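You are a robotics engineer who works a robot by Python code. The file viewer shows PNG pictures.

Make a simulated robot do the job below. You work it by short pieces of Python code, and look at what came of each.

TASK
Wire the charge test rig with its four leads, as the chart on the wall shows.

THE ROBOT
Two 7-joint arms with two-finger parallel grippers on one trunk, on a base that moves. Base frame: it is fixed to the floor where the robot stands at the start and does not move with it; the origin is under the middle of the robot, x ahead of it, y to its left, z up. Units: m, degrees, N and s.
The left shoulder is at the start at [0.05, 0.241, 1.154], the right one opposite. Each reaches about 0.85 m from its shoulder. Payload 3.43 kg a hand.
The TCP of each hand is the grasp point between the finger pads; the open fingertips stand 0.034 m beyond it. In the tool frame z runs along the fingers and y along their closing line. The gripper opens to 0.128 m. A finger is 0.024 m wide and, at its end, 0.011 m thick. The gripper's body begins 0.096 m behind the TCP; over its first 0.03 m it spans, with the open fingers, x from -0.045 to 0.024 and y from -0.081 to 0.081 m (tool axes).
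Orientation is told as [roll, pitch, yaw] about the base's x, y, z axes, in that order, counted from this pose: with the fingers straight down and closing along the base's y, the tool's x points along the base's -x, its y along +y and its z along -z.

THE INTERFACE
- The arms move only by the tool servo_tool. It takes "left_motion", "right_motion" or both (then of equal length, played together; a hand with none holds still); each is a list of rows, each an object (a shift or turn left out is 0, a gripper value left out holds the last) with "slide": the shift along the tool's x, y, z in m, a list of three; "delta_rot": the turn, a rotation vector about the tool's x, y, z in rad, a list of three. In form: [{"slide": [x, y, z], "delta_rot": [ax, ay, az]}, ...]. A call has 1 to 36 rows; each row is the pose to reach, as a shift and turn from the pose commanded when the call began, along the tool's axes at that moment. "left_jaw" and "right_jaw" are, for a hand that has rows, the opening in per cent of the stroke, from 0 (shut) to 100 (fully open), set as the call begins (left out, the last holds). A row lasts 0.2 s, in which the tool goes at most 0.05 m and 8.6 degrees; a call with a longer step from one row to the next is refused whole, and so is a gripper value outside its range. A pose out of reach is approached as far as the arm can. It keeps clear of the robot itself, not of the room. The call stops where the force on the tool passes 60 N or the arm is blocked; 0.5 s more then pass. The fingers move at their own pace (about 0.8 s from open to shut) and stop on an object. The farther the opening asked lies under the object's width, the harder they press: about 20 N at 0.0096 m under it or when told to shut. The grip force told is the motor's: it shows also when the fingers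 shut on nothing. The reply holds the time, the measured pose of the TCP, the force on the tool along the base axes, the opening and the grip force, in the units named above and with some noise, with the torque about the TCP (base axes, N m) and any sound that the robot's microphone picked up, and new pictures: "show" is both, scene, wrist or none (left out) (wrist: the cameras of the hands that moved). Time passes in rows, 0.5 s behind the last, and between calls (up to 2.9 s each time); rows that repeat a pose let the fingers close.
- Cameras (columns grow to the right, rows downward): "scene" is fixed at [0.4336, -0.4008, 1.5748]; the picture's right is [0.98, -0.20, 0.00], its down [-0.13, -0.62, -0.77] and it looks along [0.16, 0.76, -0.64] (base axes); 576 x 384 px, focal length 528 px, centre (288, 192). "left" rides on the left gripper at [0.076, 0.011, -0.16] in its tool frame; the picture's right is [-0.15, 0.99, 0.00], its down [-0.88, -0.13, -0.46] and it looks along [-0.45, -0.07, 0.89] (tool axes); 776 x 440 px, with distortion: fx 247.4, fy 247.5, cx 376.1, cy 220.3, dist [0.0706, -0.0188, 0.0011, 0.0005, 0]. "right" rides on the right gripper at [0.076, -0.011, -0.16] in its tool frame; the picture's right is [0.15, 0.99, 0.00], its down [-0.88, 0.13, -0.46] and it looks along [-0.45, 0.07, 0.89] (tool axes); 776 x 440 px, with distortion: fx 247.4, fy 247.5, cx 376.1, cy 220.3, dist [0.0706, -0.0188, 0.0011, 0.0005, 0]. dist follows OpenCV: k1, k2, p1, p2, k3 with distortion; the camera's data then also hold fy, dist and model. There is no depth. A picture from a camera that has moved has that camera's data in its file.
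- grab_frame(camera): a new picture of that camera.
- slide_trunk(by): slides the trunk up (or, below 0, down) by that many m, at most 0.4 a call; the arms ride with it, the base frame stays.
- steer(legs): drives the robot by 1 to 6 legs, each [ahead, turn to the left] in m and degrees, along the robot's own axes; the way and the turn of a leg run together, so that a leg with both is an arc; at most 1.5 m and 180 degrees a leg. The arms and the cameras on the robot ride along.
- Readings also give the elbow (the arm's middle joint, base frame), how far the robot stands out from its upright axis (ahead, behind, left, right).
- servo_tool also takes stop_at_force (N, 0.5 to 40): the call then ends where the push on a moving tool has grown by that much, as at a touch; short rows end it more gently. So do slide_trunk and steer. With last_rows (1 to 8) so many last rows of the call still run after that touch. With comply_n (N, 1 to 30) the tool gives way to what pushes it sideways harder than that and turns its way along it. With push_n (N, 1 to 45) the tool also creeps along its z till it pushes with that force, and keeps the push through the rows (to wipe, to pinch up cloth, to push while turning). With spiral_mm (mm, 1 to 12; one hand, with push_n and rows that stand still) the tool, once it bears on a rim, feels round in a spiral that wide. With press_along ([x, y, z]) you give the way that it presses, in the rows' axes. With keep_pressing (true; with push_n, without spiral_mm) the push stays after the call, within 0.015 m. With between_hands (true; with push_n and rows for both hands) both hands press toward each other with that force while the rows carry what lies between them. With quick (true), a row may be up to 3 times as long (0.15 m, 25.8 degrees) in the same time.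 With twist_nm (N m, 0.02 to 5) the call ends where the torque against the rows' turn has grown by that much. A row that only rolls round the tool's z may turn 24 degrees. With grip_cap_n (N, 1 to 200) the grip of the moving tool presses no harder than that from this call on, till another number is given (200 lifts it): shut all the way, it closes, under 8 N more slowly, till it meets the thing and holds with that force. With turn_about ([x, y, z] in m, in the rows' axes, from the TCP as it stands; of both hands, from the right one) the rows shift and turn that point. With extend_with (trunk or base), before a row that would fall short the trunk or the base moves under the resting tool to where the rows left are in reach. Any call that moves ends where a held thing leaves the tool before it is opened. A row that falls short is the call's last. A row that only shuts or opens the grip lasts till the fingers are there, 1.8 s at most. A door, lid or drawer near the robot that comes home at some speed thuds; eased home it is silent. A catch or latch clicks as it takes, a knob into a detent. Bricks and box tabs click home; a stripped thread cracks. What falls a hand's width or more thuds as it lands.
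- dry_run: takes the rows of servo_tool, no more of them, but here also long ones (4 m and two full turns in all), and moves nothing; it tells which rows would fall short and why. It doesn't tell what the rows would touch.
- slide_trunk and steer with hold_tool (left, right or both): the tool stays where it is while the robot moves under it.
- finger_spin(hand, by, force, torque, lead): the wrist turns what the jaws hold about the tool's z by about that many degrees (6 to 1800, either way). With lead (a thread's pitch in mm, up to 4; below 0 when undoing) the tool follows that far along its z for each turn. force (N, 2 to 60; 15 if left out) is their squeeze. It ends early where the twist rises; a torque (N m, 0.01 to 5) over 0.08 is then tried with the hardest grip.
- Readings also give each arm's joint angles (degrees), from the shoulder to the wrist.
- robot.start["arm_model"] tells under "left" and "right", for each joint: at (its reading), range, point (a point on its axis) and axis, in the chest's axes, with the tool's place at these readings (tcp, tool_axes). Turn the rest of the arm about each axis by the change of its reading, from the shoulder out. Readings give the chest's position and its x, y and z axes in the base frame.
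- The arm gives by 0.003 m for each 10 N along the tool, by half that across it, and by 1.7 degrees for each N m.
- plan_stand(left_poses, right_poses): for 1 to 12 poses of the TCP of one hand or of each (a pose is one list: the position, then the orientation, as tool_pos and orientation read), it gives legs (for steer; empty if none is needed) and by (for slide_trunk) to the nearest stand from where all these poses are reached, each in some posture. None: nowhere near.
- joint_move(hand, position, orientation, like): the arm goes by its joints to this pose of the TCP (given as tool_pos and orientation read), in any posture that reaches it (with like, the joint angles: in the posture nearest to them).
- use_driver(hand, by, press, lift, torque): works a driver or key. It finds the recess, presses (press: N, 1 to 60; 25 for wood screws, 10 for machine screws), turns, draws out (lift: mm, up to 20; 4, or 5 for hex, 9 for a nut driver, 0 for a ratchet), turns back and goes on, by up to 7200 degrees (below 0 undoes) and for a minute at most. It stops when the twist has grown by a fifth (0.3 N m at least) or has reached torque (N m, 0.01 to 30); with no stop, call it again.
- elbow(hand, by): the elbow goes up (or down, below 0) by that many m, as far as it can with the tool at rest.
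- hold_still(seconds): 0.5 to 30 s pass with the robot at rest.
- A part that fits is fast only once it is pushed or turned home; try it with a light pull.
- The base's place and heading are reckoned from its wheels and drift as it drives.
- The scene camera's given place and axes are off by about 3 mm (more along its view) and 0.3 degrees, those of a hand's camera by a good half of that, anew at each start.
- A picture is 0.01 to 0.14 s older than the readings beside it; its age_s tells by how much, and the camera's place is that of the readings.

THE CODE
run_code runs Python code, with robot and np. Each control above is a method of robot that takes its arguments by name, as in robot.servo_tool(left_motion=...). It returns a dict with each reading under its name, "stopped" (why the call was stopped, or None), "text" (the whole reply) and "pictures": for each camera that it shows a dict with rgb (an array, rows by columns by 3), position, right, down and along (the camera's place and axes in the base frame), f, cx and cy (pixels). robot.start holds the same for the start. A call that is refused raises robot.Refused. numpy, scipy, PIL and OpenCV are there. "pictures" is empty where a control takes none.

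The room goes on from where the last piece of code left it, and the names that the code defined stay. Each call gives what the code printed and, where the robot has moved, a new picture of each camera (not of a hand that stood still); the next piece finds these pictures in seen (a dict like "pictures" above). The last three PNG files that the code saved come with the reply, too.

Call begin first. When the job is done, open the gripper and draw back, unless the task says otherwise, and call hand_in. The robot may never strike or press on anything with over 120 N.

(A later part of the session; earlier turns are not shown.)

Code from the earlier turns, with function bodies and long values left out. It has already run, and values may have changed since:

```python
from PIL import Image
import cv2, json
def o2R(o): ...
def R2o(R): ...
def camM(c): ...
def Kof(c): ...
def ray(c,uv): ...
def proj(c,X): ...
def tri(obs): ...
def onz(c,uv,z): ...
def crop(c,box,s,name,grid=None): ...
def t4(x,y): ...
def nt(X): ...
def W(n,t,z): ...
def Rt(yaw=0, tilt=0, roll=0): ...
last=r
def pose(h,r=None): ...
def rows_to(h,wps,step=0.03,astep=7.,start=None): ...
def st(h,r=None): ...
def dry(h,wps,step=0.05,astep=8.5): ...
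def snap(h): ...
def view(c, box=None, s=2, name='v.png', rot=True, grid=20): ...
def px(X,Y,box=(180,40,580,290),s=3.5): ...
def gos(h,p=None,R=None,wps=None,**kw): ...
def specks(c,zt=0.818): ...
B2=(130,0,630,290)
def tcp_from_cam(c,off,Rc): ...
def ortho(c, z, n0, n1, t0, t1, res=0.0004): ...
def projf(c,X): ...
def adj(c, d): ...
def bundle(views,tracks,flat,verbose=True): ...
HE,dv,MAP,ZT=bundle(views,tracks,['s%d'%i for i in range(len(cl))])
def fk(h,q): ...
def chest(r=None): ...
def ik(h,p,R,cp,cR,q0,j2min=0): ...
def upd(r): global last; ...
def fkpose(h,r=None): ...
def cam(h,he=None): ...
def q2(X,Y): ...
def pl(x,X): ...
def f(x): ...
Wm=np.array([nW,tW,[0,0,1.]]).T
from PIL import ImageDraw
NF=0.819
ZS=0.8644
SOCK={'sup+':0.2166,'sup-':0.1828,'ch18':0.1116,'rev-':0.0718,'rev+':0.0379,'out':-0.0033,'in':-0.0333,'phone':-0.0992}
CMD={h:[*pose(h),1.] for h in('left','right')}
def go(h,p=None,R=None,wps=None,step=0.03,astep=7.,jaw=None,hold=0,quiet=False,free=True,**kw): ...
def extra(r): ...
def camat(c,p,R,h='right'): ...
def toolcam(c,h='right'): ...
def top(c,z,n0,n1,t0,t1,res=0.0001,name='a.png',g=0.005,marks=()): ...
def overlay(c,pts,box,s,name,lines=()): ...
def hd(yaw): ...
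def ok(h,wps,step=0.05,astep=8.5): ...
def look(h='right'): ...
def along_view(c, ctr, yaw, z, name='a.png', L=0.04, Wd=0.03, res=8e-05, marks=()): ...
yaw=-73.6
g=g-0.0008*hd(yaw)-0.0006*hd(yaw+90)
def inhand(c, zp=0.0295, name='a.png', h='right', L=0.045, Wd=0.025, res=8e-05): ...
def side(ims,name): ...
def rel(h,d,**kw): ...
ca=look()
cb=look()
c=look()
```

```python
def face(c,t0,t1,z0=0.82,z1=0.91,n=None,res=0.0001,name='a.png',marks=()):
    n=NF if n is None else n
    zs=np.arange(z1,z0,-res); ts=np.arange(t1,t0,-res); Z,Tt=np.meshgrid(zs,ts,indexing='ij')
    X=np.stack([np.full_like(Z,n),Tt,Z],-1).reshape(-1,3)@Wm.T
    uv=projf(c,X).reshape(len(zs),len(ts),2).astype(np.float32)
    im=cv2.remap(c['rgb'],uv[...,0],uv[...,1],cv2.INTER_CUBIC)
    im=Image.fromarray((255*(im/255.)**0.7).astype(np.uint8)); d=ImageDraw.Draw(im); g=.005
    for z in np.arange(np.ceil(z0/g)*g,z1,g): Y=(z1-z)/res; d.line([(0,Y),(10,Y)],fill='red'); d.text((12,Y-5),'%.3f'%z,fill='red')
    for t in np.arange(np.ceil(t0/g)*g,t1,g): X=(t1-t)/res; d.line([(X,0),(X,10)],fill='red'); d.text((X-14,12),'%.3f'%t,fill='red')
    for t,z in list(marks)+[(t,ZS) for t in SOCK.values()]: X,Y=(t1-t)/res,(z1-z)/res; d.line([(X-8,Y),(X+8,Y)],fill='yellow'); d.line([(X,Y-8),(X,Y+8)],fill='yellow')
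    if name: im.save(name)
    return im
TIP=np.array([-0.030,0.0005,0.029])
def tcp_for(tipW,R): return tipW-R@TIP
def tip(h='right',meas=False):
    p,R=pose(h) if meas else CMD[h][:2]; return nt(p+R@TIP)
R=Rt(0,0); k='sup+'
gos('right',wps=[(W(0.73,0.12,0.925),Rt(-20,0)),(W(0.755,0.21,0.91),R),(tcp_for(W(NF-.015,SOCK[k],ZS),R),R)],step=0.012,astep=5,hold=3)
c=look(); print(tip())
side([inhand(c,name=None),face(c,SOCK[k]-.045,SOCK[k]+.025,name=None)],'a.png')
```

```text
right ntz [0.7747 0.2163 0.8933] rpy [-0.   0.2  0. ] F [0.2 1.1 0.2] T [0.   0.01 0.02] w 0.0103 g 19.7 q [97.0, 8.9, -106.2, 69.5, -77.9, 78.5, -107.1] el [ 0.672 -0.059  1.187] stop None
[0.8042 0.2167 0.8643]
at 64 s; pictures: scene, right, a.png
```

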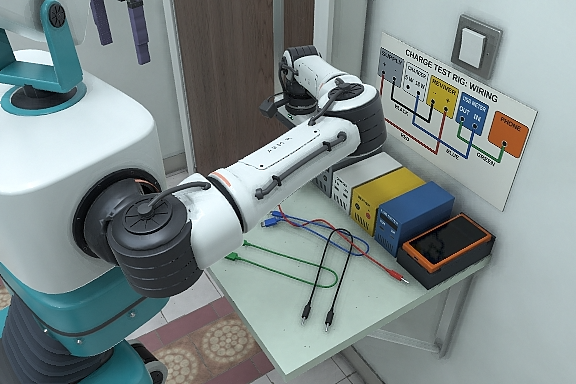

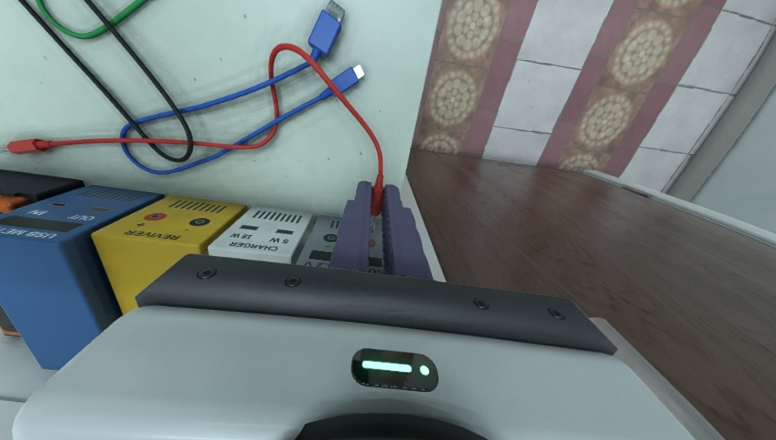

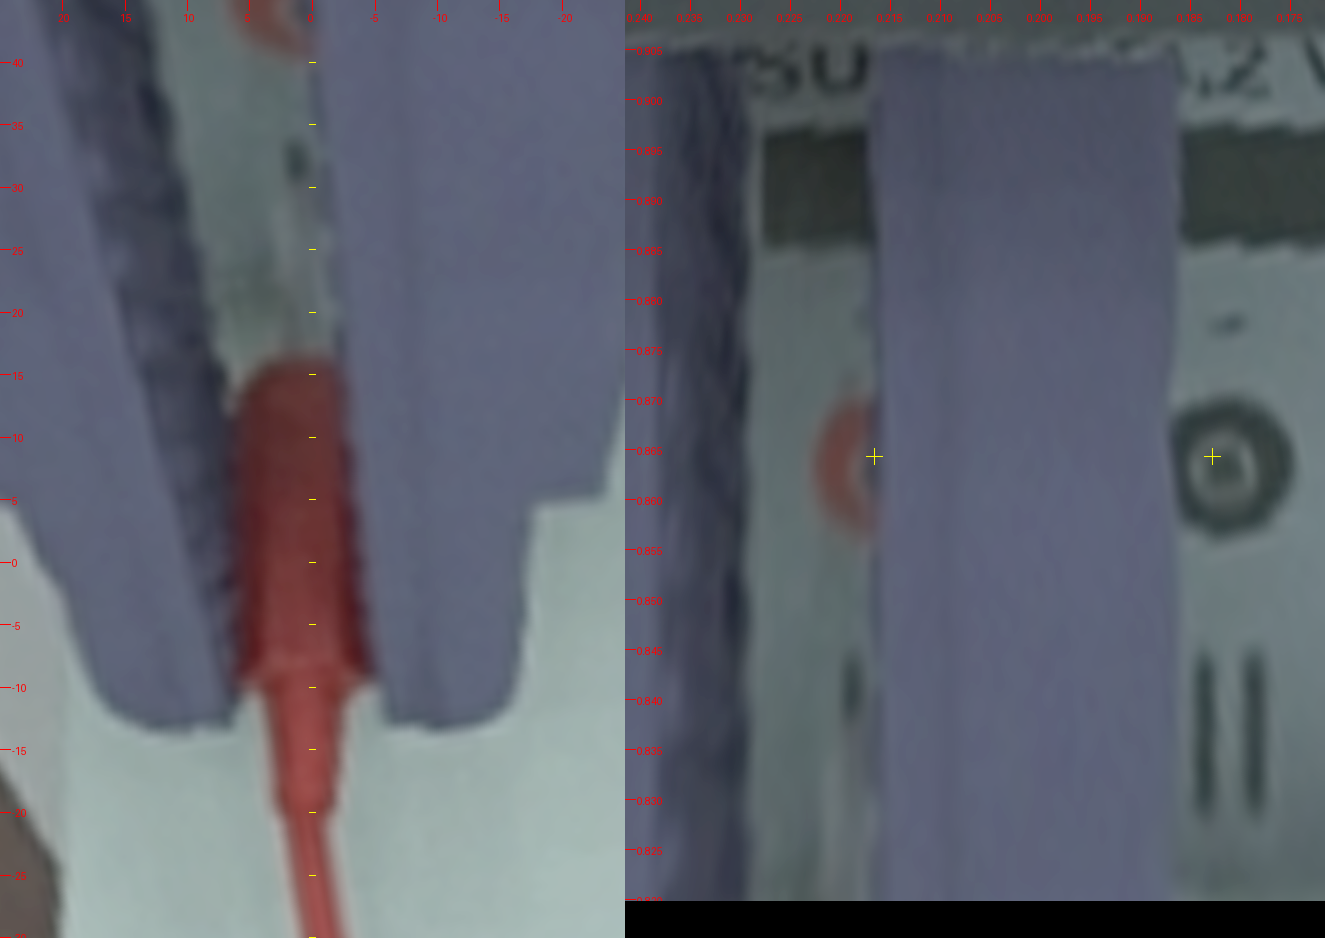

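```python
TIP=np.array([-0.030,0.0008,0.029])
go('right',tcp_for(W(NF-.004,SOCK[k]-.001,ZS-.0003),R),R,step=0.004,hold=2); print(tip())
c=look(); i1=face(c,SOCK[k]-.045,SOCK[k]+.025,name=None)
r=rel('right',(0.012,0,0),step=0.0006,stop_at_force=4); print(tip(meas=True))
c=look(); side([i1,face(c,SOCK[k]-.045,SOCK[k]+.025,name=None)],'a.png'); inhand(c,name='b.png')
```

```text
right ntz [0.7837 0.2142 0.8932] rpy [-0.   0.2  0. ] F [ 0.7 -0.3  0.7] T [ 0.01 -0.01 -0.02] w 0.0103 g 19.6 q [96.6, 8.7, -106.1, 67.0, -77.8, 78.9, -109.2] el [ 0.668 -0.06   1.184] stop None
[0.8146 0.2154 0.8641]
right ntz [0.7938 0.2146 0.8931] rpy [0.3 0.2 0. ] F [0.6 2.  0.2] T [-0.01 -0.02  0.06] w 0.0103 g 20.4 q [96.1, 8.0, -105.8, 64.2, -77.7, 79.1, -111.4] el [ 0.667 -0.055  1.182] stop stopped in row 17 (right hand): the force on the tool changed by as much as was asked; the commanded pose now lies on the row's line, as far along as the tool got
   >> stopped in row 17 (right hand): the force on the tool changed by as much as was asked; the commanded pose now lies on the row's line, as far along as the tool got
[0.8237 0.2155 0.864 ]
at 69 s; pictures: scene, right, a.png, b.png
```

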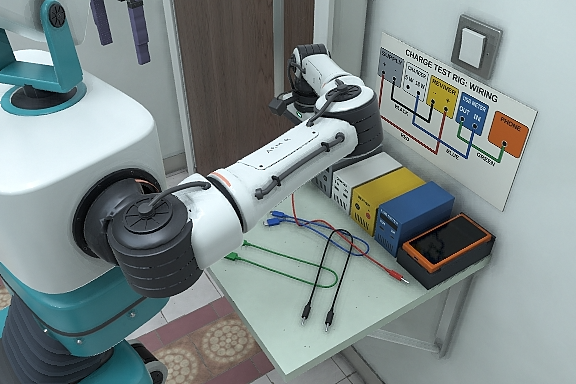

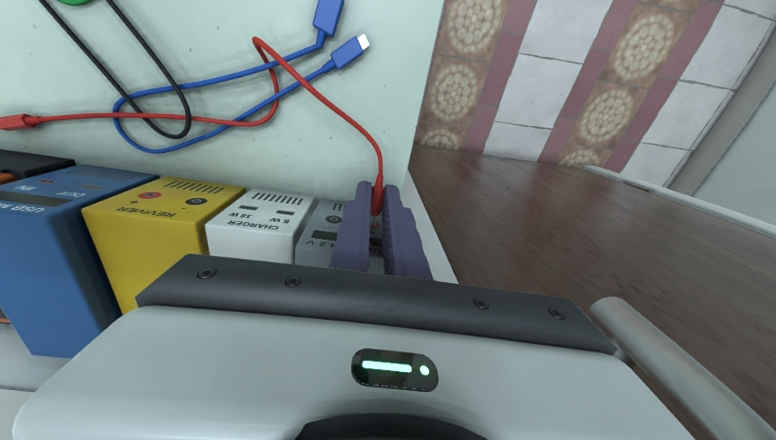

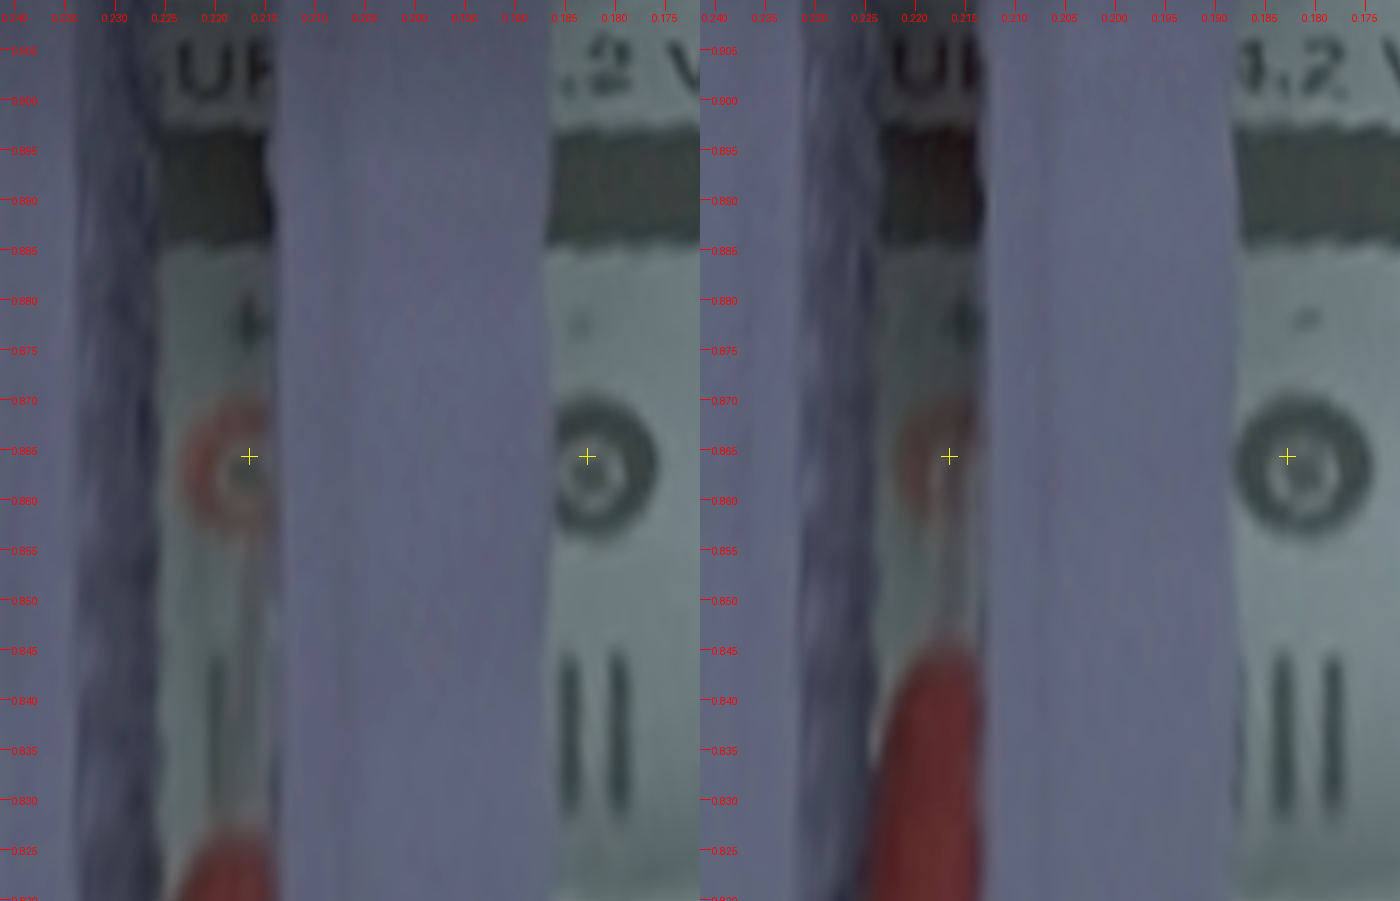

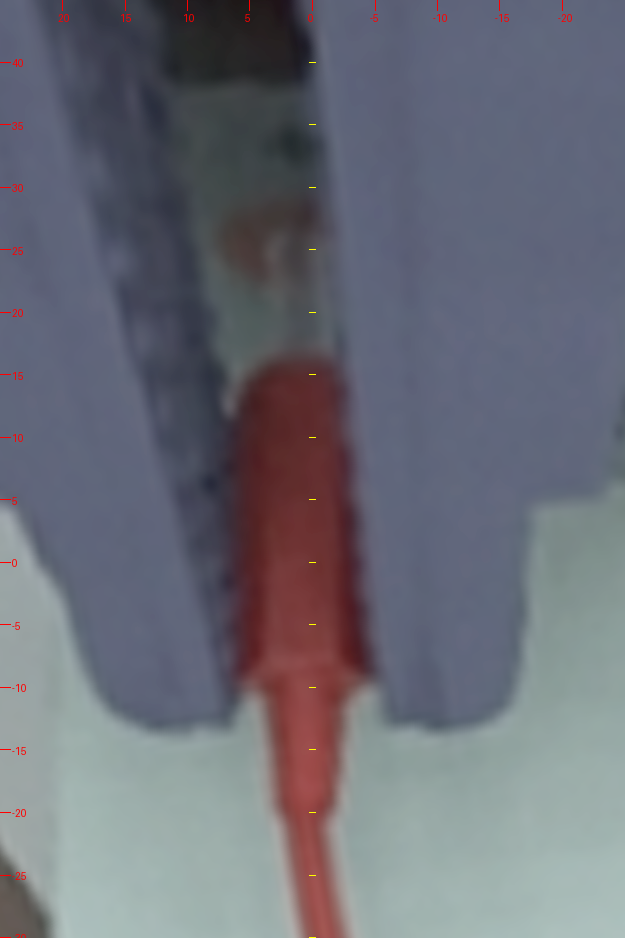

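```python
r=rel('right',(0.013,0.0004,0),step=0.0006,stop_at_force=14); print(tip(meas=True))
r=upd(robot.hold_still(seconds=1)); st('right'); extra(r)
c=look(); side([inhand(c,name=None),face(c,SOCK[k]-.045,SOCK[k]+.025,name=None)],'a.png')
```

```text
right ntz [0.8025 0.2152 0.894 ] rpy [-0.   0.6  0.3] F [-7.7 -0.1  2.7] T [ 0.02  0.14 -0.03] w 0.0103 g 20.6 q [95.4, 6.7, -105.5, 60.1, -77.1, 80.2, -114.3] el [ 0.668 -0.047  1.179] stop None
[0.8322 0.2161 0.8647]
right ntz [0.8026 0.2151 0.894 ] rpy [0.1 0.6 0.3] F [-8.3 -0.2  2.5] T [-0.04  0.14  0.  ] w 0.0103 g 20.8 q [95.3, 6.8, -105.5, 60.1, -77.1, 80.1, -114.3] el [ 0.668 -0.047  1.179] stop None
at 75 s; pictures: scene, right, a.png
```

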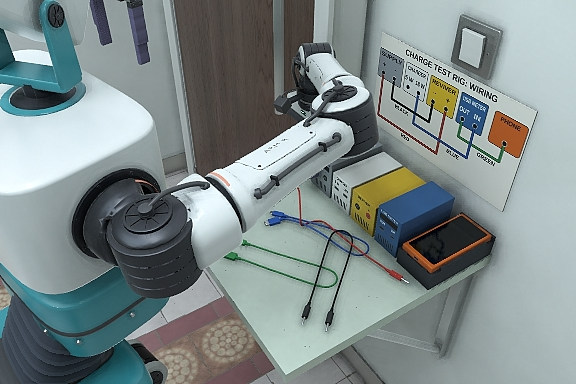

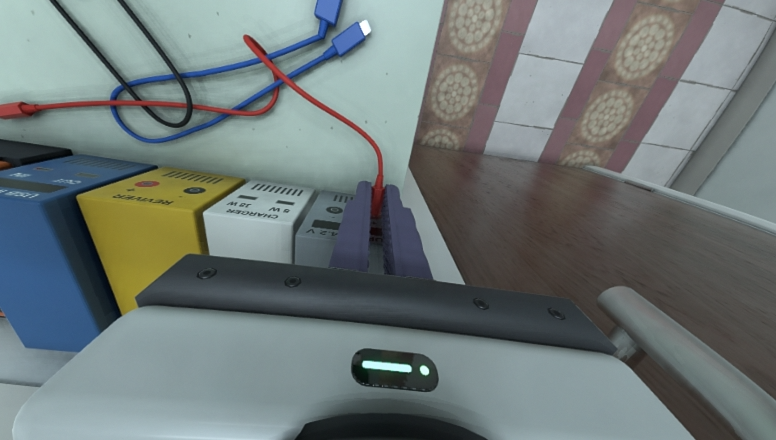

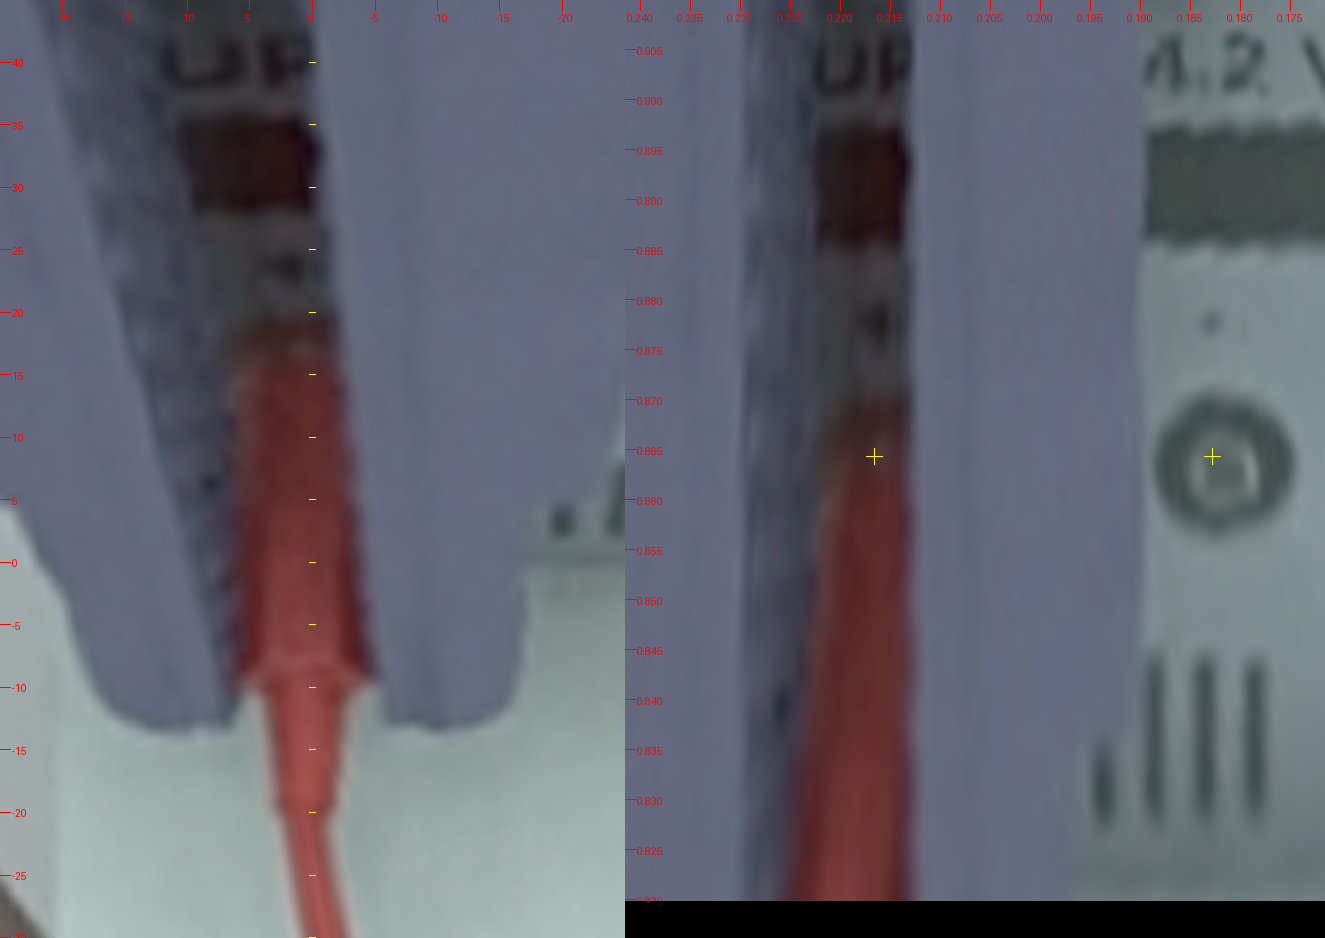

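```python
def nudge(h,d,n=2,hold=2,**kw):
    R=CMD[h][1]; dd=R.T@W(*d)
    rows=[{'slide':(dd*(i+1)/n).tolist()} for i in range(n)]; rows+=[rows[-1]]*hold
    r=upd(robot.servo_tool(**{h+'_motion':rows},**kw))
    F=nt(np.array(r[h+'_ft_force'])); print('fk',nt(fkpose(h)[0]),'meas',nt(pose(h)[0]),'F',F.round(1),'T',nt(np.array(r[h+'_torque'])).round(2),'w',r[h+'_width']); extra(r)
    return F
print(nt(fkpose('right')[0]))
for i in range(5):
    F=nudge('right',(0.0015,0,0.0001))
    if F[0]<-13: break
c=look(); inhand(c,name='a.png')
```

```text
[0.8024 0.2142 0.8932]
fk [0.804  0.2139 0.8936] meas [0.8046 0.2155 0.893 ] F [-8.1 -0.5  1.9] T [0.03 0.14 0.  ] w 0.0103
   >> heard: snap
fk [0.8054 0.2139 0.894 ] meas [0.805  0.2165 0.8937] F [-9.4 -1.1  1.9] T [-0.03  0.2  -0.03] w 0.0103
fk [0.8046 0.2146 0.8937] meas [0.805  0.2166 0.8937] F [-11.3  -0.4   1.5] T [ 0.01  0.25 -0.01] w 0.0103
fk [0.8049 0.2145 0.8934] meas [0.805  0.2167 0.8937] F [-12.   -1.8   4.1] T [-0.05  0.25 -0.06] w 0.0103
fk [0.8048 0.2163 0.8944] meas [0.8052 0.2166 0.8937] F [-16.   -0.7   3.7] T [-0.02  0.28  0.  ] w 0.0103
at 79 s; pictures: scene, a.png
```

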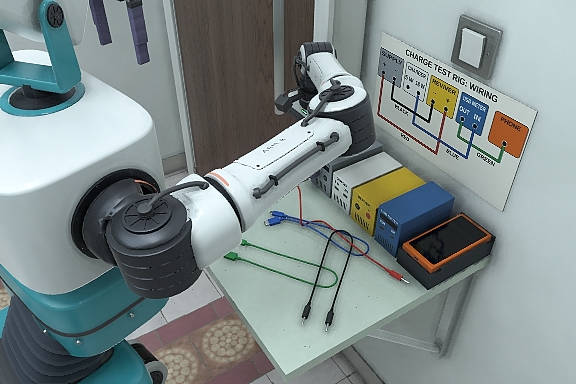

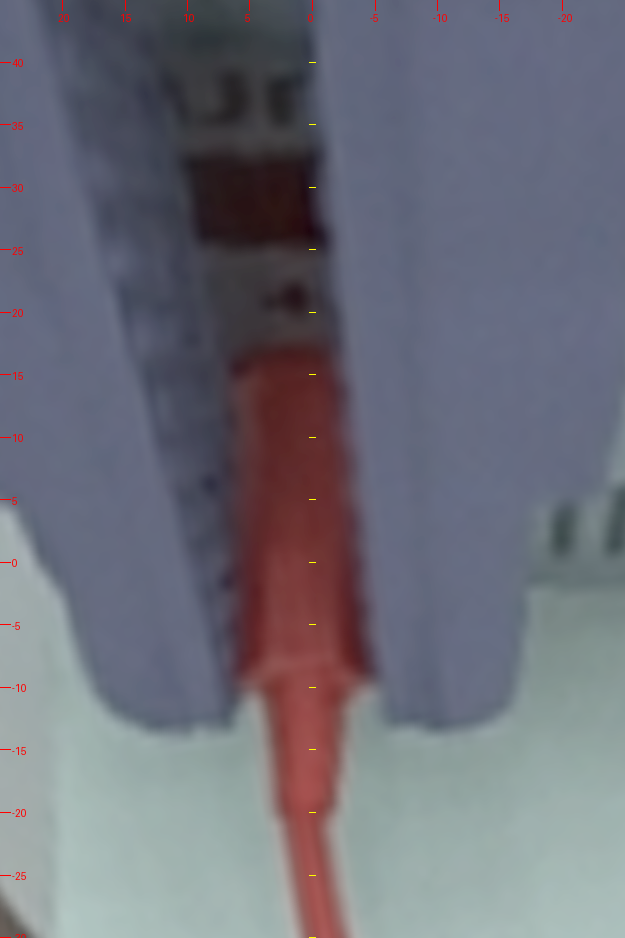

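```python
def relax(h='right',n=6,tol=1.2):
    for i in range(n):
        r=upd(robot.hold_still(seconds=0.8)); F=nt(np.array(r[h+'_ft_force']))
        if np.abs(F).max()<tol: break
        d=np.clip(F*np.array([.00042,.0002,.0002]),-.005,.005); nudge(h,d)
    print('relaxed',F.round(1))
relax()
```

```text
fk [0.8042 0.2157 0.8927] meas [0.8048 0.2165 0.8935] F [-6.6  2.   1.9] T [0.03 0.15 0.02] w 0.0103
fk [0.8044 0.2156 0.8925] meas [0.8047 0.2166 0.8934] F [-3.4  0.6  1.1] T [0.04 0.12 0.02] w 0.0103
fk [0.8056 0.2153 0.8945] meas [0.8046 0.2166 0.8933] F [0.4 1.9 0.3] T [0.01 0.04 0.05] w 0.0103
relaxed [-0.1 -0.3  0.2]
at 85 s; pictures: scene
```

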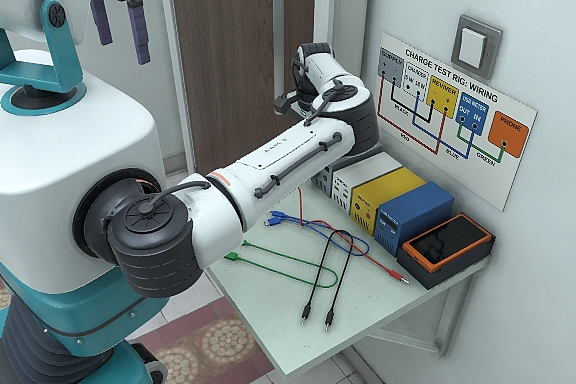

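```python
def sync(h='right'): CMD[h]=[*pose(h),1.]
def release(h='right',jaw=15):
    r=upd(robot.servo_tool(**{h+'_motion':[{}]*4,h+'_jaw':jaw})); st(h); extra(r); sync(h)
    go(h,wps=[(CMD[h][0]+W(-0.003,0,0.004),None),(CMD[h][0]+W(-0.006,0,0.025),None),(CMD[h][0]+W(-0.03,0,0.05),None)],step=0.008,hold=1)
release()
gos('right',W(0.76,0.06,0.935),Rt(0,15),jaw=60,hold=3)
c=look(); view(c,B2,2.8,'a.png'); top(c,ZT+.005,0.73,0.83,-0.14,0.0,name='b.png')
```

```text
right ntz [0.804  0.2174 0.8938] rpy [-0.1 -0.1 -0.2] F [-0.2  0.3 -0.9] T [0.05 0.01 0.  ] w 0.0193 g 0.0 q [95.5, 6.7, -105.7, 60.7, -77.8, 79.8, -113.1] el [ 0.668 -0.045  1.177] stop None
right ntz [0.7752 0.2168 0.9471] rpy [-0.1 -0.2 -0.2] F [ 0.5  0.4 -0.4] T [ 0.05  0.   -0.01] w 0.0193 g 0.1 q [101.3, 9.6, -103.1, 70.0, -75.8, 83.5, -107.0] el [ 0.666 -0.064  1.213] stop None
right ntz [0.7624 0.0601 0.9334] rpy [ -0.1 -14.8   0.4] F [1.5 0.4 0.4] T [-0.05  0.01 -0.01] w 0.0769 g 0.0 q [108.3, 40.1, -111.0, 111.6, -95.3, 75.2, -94.4] el [ 0.644 -0.227  1.227] stop None
at 90 s; pictures: scene, right, a.png, b.png
```

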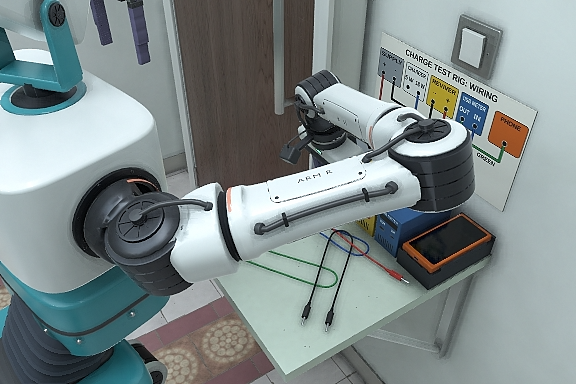

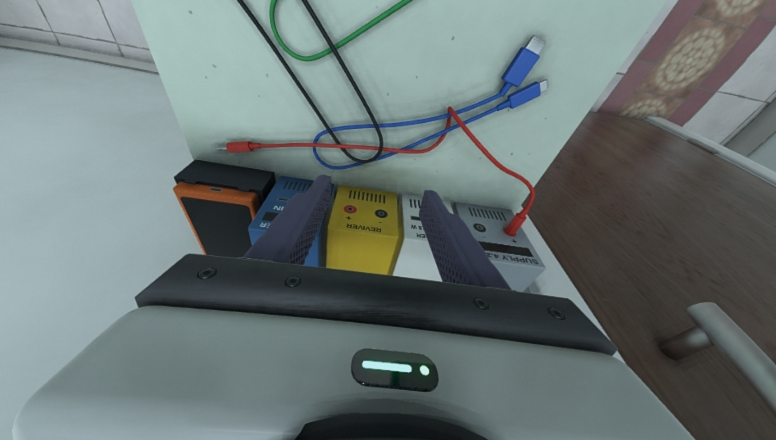

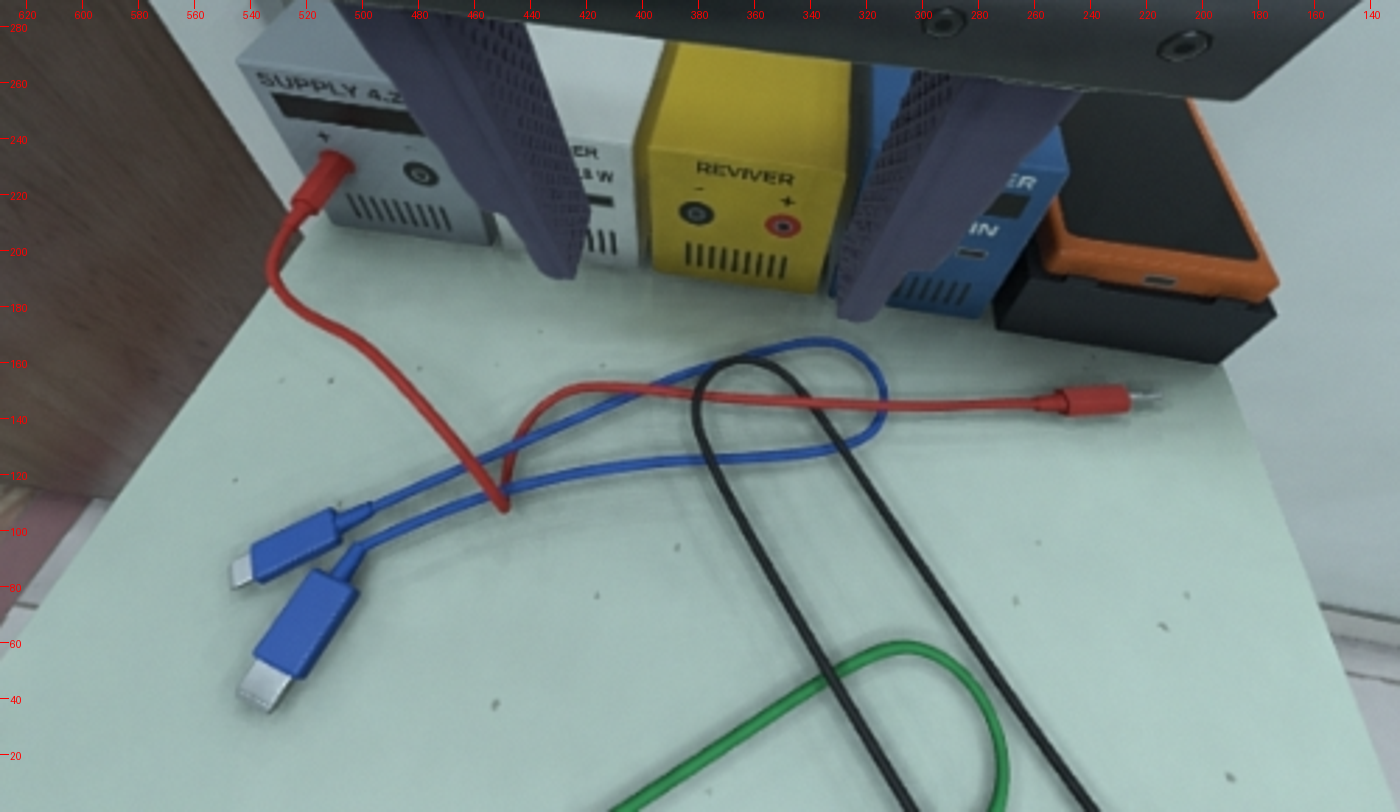

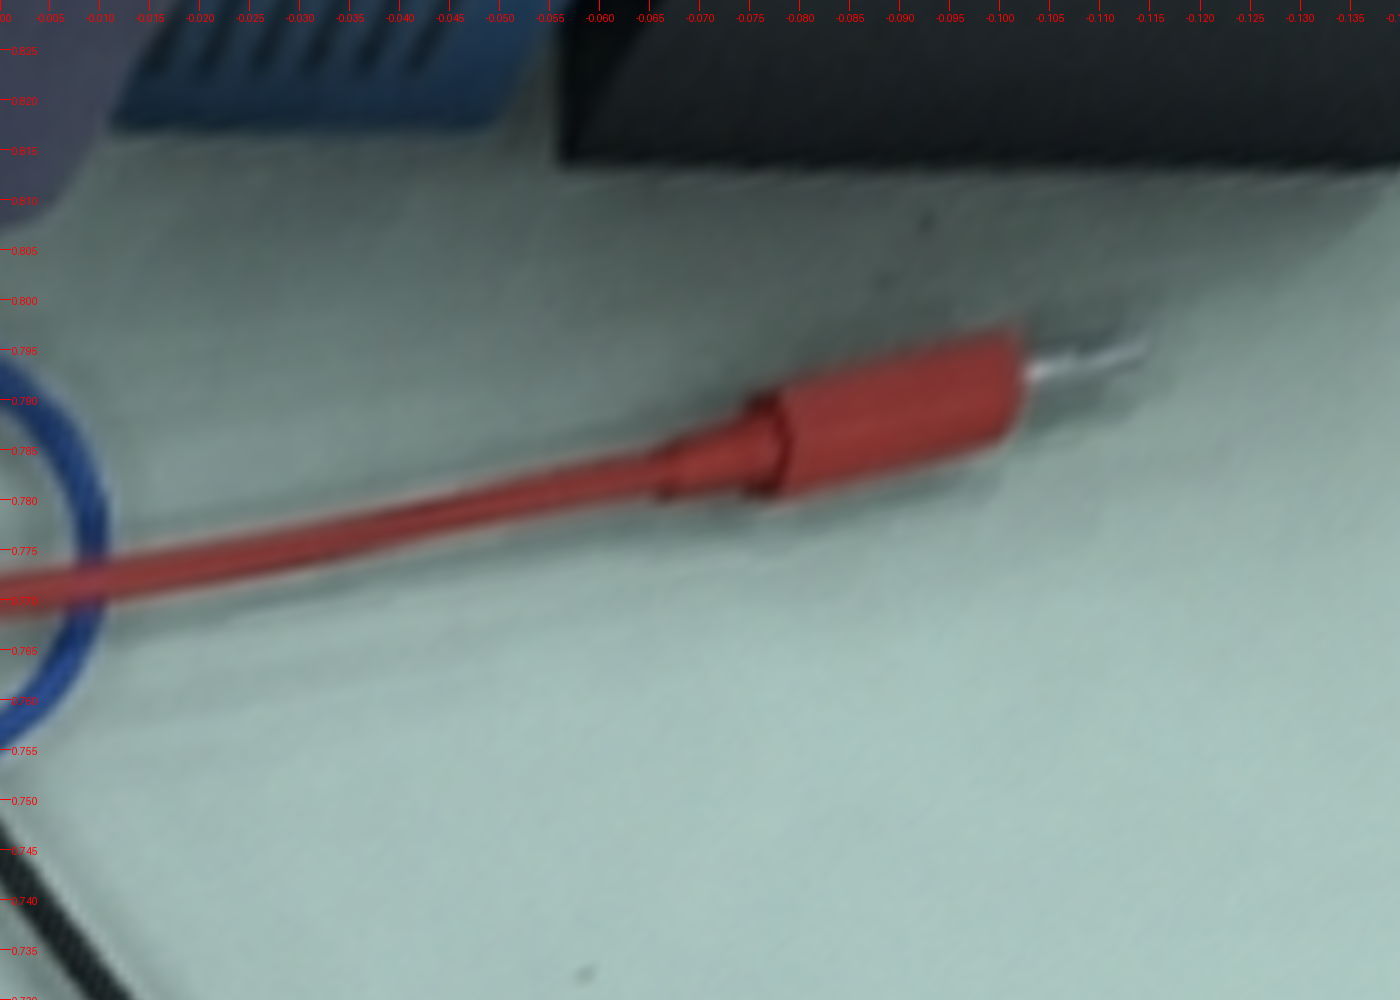

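```python
yaw=-75.; front=np.array([0.7915,-0.1005,0]); g=front-0.015*hd(yaw)
gos('right',wps=[(W(0.75,-0.04,0.95),Rt(-50,0)),(W(g[0]-.005,g[1],0.93),Rt(yaw,0))],jaw=14,hold=1)
go('right',W(g[0],g[1],ZT+.034+.02),None,step=0.006,hold=3,stop_at_force=5)
c=look(); along_view(c,g,yaw,ZT+.005); print(nt(CMD['right'][0]),g)
```

```text
right ntz [ 0.783  -0.0864  0.9308] rpy [ -0.1   0.3 -75.1] F [ 0.5 -0.4  0.8] T [-0.02 -0.02 -0.01] w 0.0177 g 0.2 q [109.7, 59.2, -113.6, 100.8, -81.2, 81.7, -51.5] el [ 0.59  -0.315  1.203] stop None
right ntz [ 0.7879 -0.0864  0.8708] rpy [ -0.1   0.2 -75. ] F [0.9 0.1 0.4] T [ 0.02 -0.03 -0.01] w 0.0177 g 0.0 q [103.8, 57.7, -117.0, 99.2, -84.8, 73.7, -51.5] el [ 0.599 -0.308  1.188] stop None
[ 0.7877 -0.0861  0.8727] [ 0.7876 -0.086   0.    ]
at 96 s; pictures: scene, right, a.png
```

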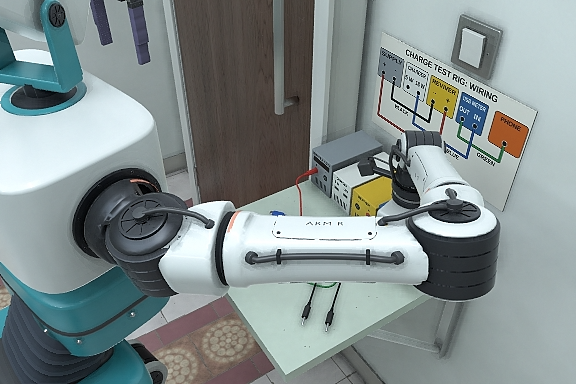

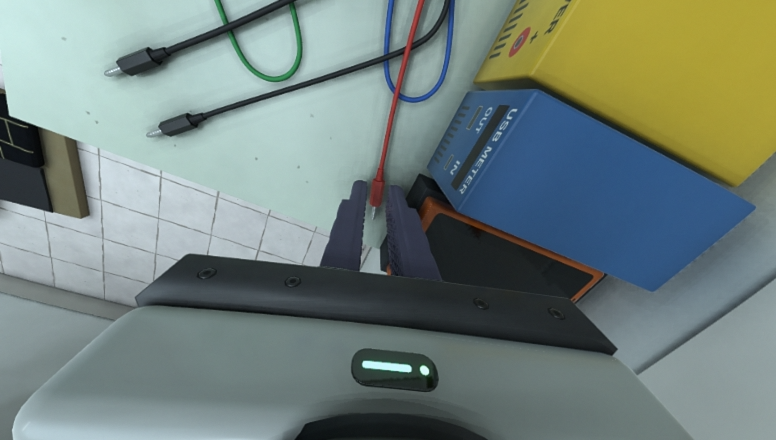

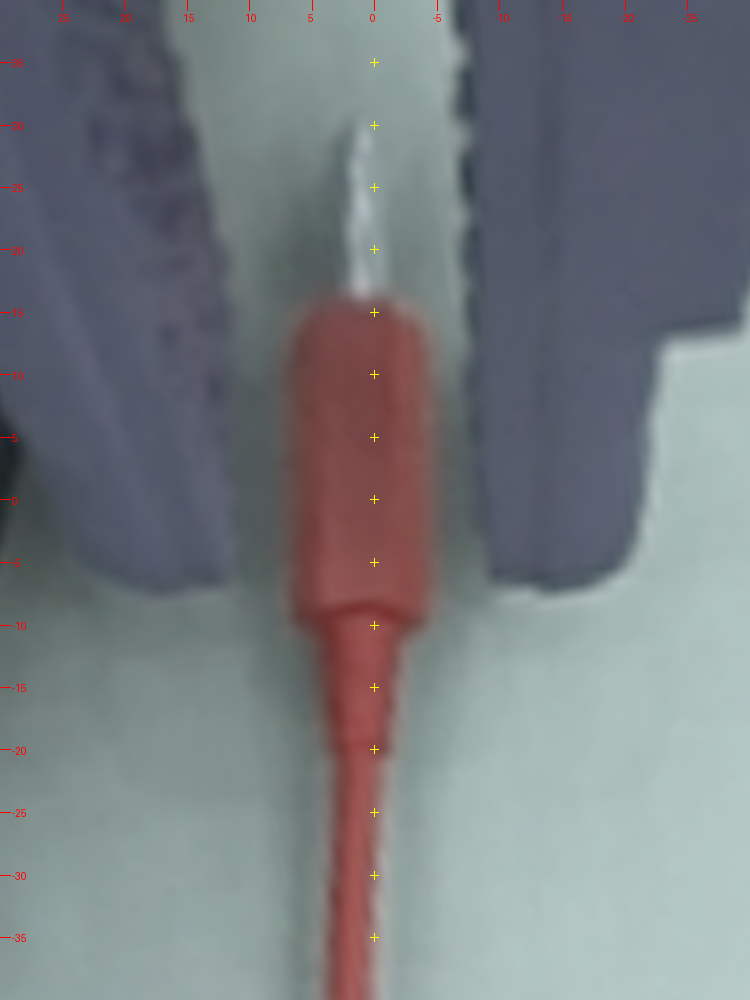

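```python
def grab(g,yaw,zp=0.029,h='right'):
    go(h,W(g[0],g[1],ZT+.034+.012),Rt(yaw,0),hold=1,step=0.006,quiet=True)
    go(h,W(g[0],g[1],ZT+.034+.003),Rt(yaw,0),hold=1,step=0.003,stop_at_force=3,quiet=True)
    if last['stopped']: st(h); print('early stop'); return
    r=go(h,W(g[0],g[1],ZT+.034-.003),None,step=0.0005,stop_at_force=2.5,quiet=True); st(h); print(nt(fkpose(h)[0]))
    assert abs(pose(h)[0][2]-ZT-.034)<.002
    ca=look(h)
    rel(h,(0,0,0.0003),jaw=0,hold=5)
    cb=look(h)
    side([inhand(ca,zp,name=None),inhand(cb,zp,name=None)],'a.png')
    return ca,cb
g=g-0.0008*hd(yaw)+0.001*hd(yaw+90)
ca,cb=grab(g,yaw)
```

```text
right ntz [ 0.7877 -0.0858  0.8541] rpy [ -0.1   0.2 -75. ] F [ 0.3 -0.9 -0.1] T [-0.01  0.04 -0.02] w 0.0177 g 0.1 q [101.6, 57.1, -117.4, 98.3, -85.9, 71.6, -51.5] el [ 0.6   -0.303  1.183] stop stopped in row 8 (right hand): the force on the tool changed by as much as was asked; the commanded pose now lies on the row's line, as far along as the tool got
[ 0.7883 -0.0865  0.8536]
right ntz [ 0.7877 -0.0858  0.8541] rpy [ -0.1   0.2 -75. ] F [-0.2  0.3  0.7] T [-0.01  0.02  0.01] w 0.0102 g 20.2 q [101.6, 57.1, -117.4, 98.3, -85.9, 71.6, -51.5] el [ 0.6   -0.303  1.183] stop None
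at 102 s; pictures: scene, right, a.png
```

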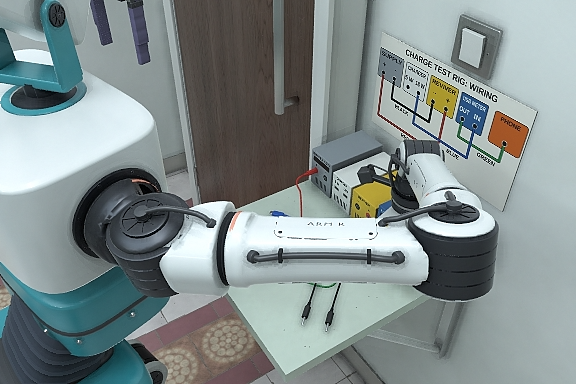

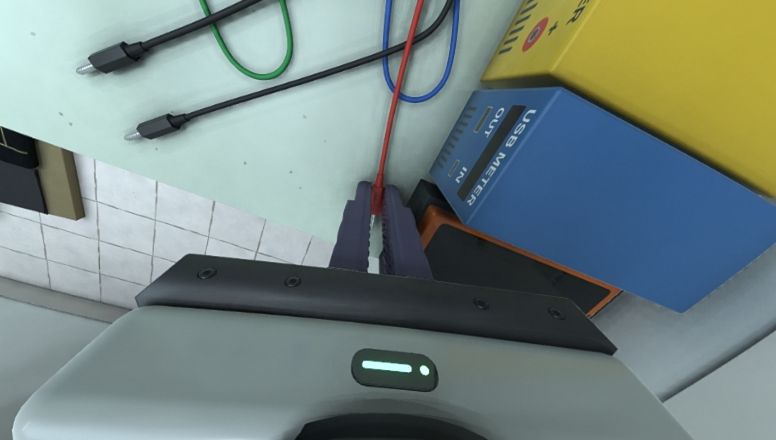

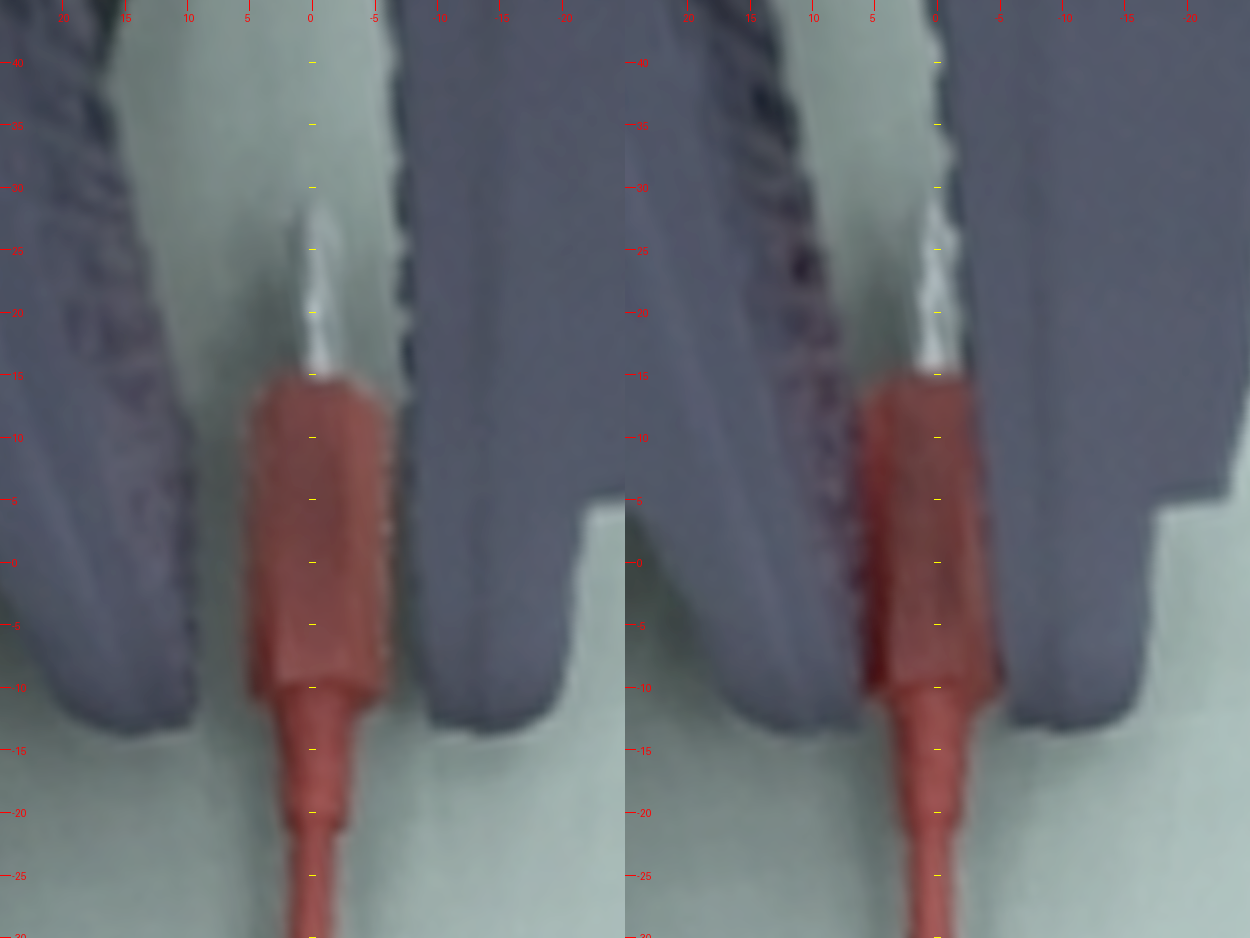

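```python
rel('right',(0,0,0),jaw=14,hold=3)
rel('right',(0,0,0.003),hold=1)
g=nt(CMD['right'][0])-0.003*hd(yaw)
go('right',W(g[0],g[1],ZT+.034+.003),None,hold=2)
r=go('right',W(g[0],g[1],ZT+.034-.003),None,step=0.0005,stop_at_force=2.5)
ca=look(); rel('right',(0,0,0.0003),jaw=0,hold=5); cb=look()
side([inhand(ca,name=None),inhand(cb,name=None)],'a.png')
```

```text
right ntz [ 0.7898 -0.0869  0.8532] rpy [ -0.1   0.2 -75. ] F [-0.  -0.9  0.1] T [-0.08 -0.   -0.01] w 0.0184 g 0.0 q [101.6, 57.1, -117.3, 98.1, -85.8, 71.6, -51.7] el [ 0.6   -0.303  1.183] stop None
right ntz [ 0.7879 -0.087   0.857 ] rpy [ -0.1   0.2 -75. ] F [-0.6 -0.1  0.2] T [ 0.03 -0.01  0.02] w 0.0184 g 0.0 q [101.9, 57.2, -117.2, 98.4, -85.8, 72.1, -51.5] el [ 0.601 -0.305  1.181] stop None
right ntz [ 0.7864 -0.0831  0.8567] rpy [ -0.1   0.2 -75. ] F [0.3 0.1 0.6] T [ 0.03  0.03 -0.02] w 0.0184 g 0.0 q [101.7, 56.8, -117.1, 98.5, -85.8, 71.9, -51.1] el [ 0.603 -0.303  1.184] stop None
right ntz [ 0.7889 -0.0831  0.8539] rpy [ -0.1   0.2 -75. ] F [ 0.6 -0.4  0. ] T [-0.01  0.    0.04] w 0.0184 g 0.1 q [101.4, 56.7, -117.1, 98.3, -86.0, 71.7, -51.1] el [ 0.606 -0.302  1.182] stop stopped in row 10 (right hand): the force on the tool changed by as much as was asked; the commanded pose now lies on the row's line, as far along as the tool got
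   >> stopped in row 10 (right hand): the force on the tool changed by as much as was asked; the commanded pose now lies on the row's line, as far along as the tool got
right ntz [ 0.7889 -0.0831  0.8539] rpy [ -0.1   0.2 -75. ] F [ 0.4 -0.4 -0.1] T [0.01 0.03 0.01] w 0.0102 g 20.2 q [101.4, 56.7, -117.1, 98.3, -86.0, 71.7, -51.1] el [ 0.606 -0.302  1.182] stop None
at 109 s; pictures: scene, a.png
```

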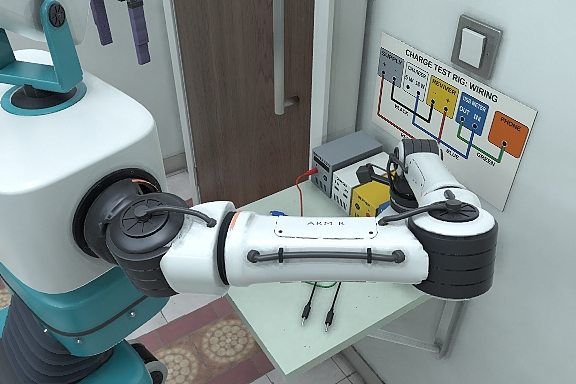

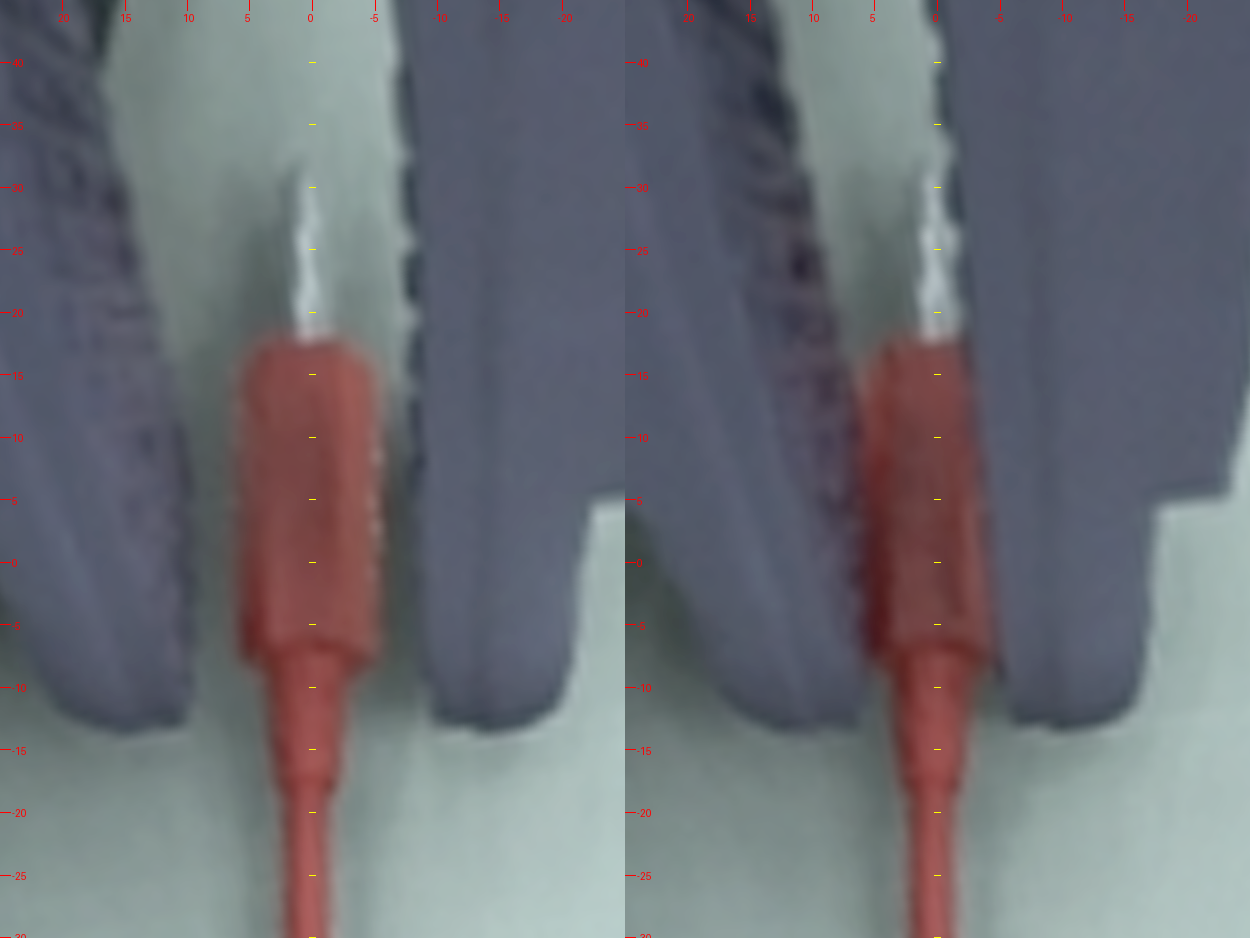

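```python
TIP=np.array([-0.0317,0.0005,0.029]); k='rev+'; R=Rt(0,0)
gos('right',wps=[(W(0.778,-0.078,0.885),None),(W(0.745,-0.03,0.915),Rt(-35,0)),(W(0.75,0.035,0.905),R),(tcp_for(W(NF-.012,SOCK[k],ZS),R),R)],step=0.01,astep=5,hold=3)
c=look(); print(tip())
side([inhand(c,name=None),face(c,SOCK[k]-.03,SOCK[k]+.045,name=None)],'a.png')
```

```text
right ntz [0.775  0.0383 0.8935] rpy [-0.3 -0.3  0. ] F [-0.9  0.8  0.2] T [ 0.01 -0.01 -0.02] w 0.0102 g 19.9 q [100.6, 40.4, -109.5, 96.9, -83.8, 76.9, -110.9] el [ 0.652 -0.23   1.197] stop None
[0.807  0.0382 0.8645]
at 114 s; pictures: scene, right, a.png
```

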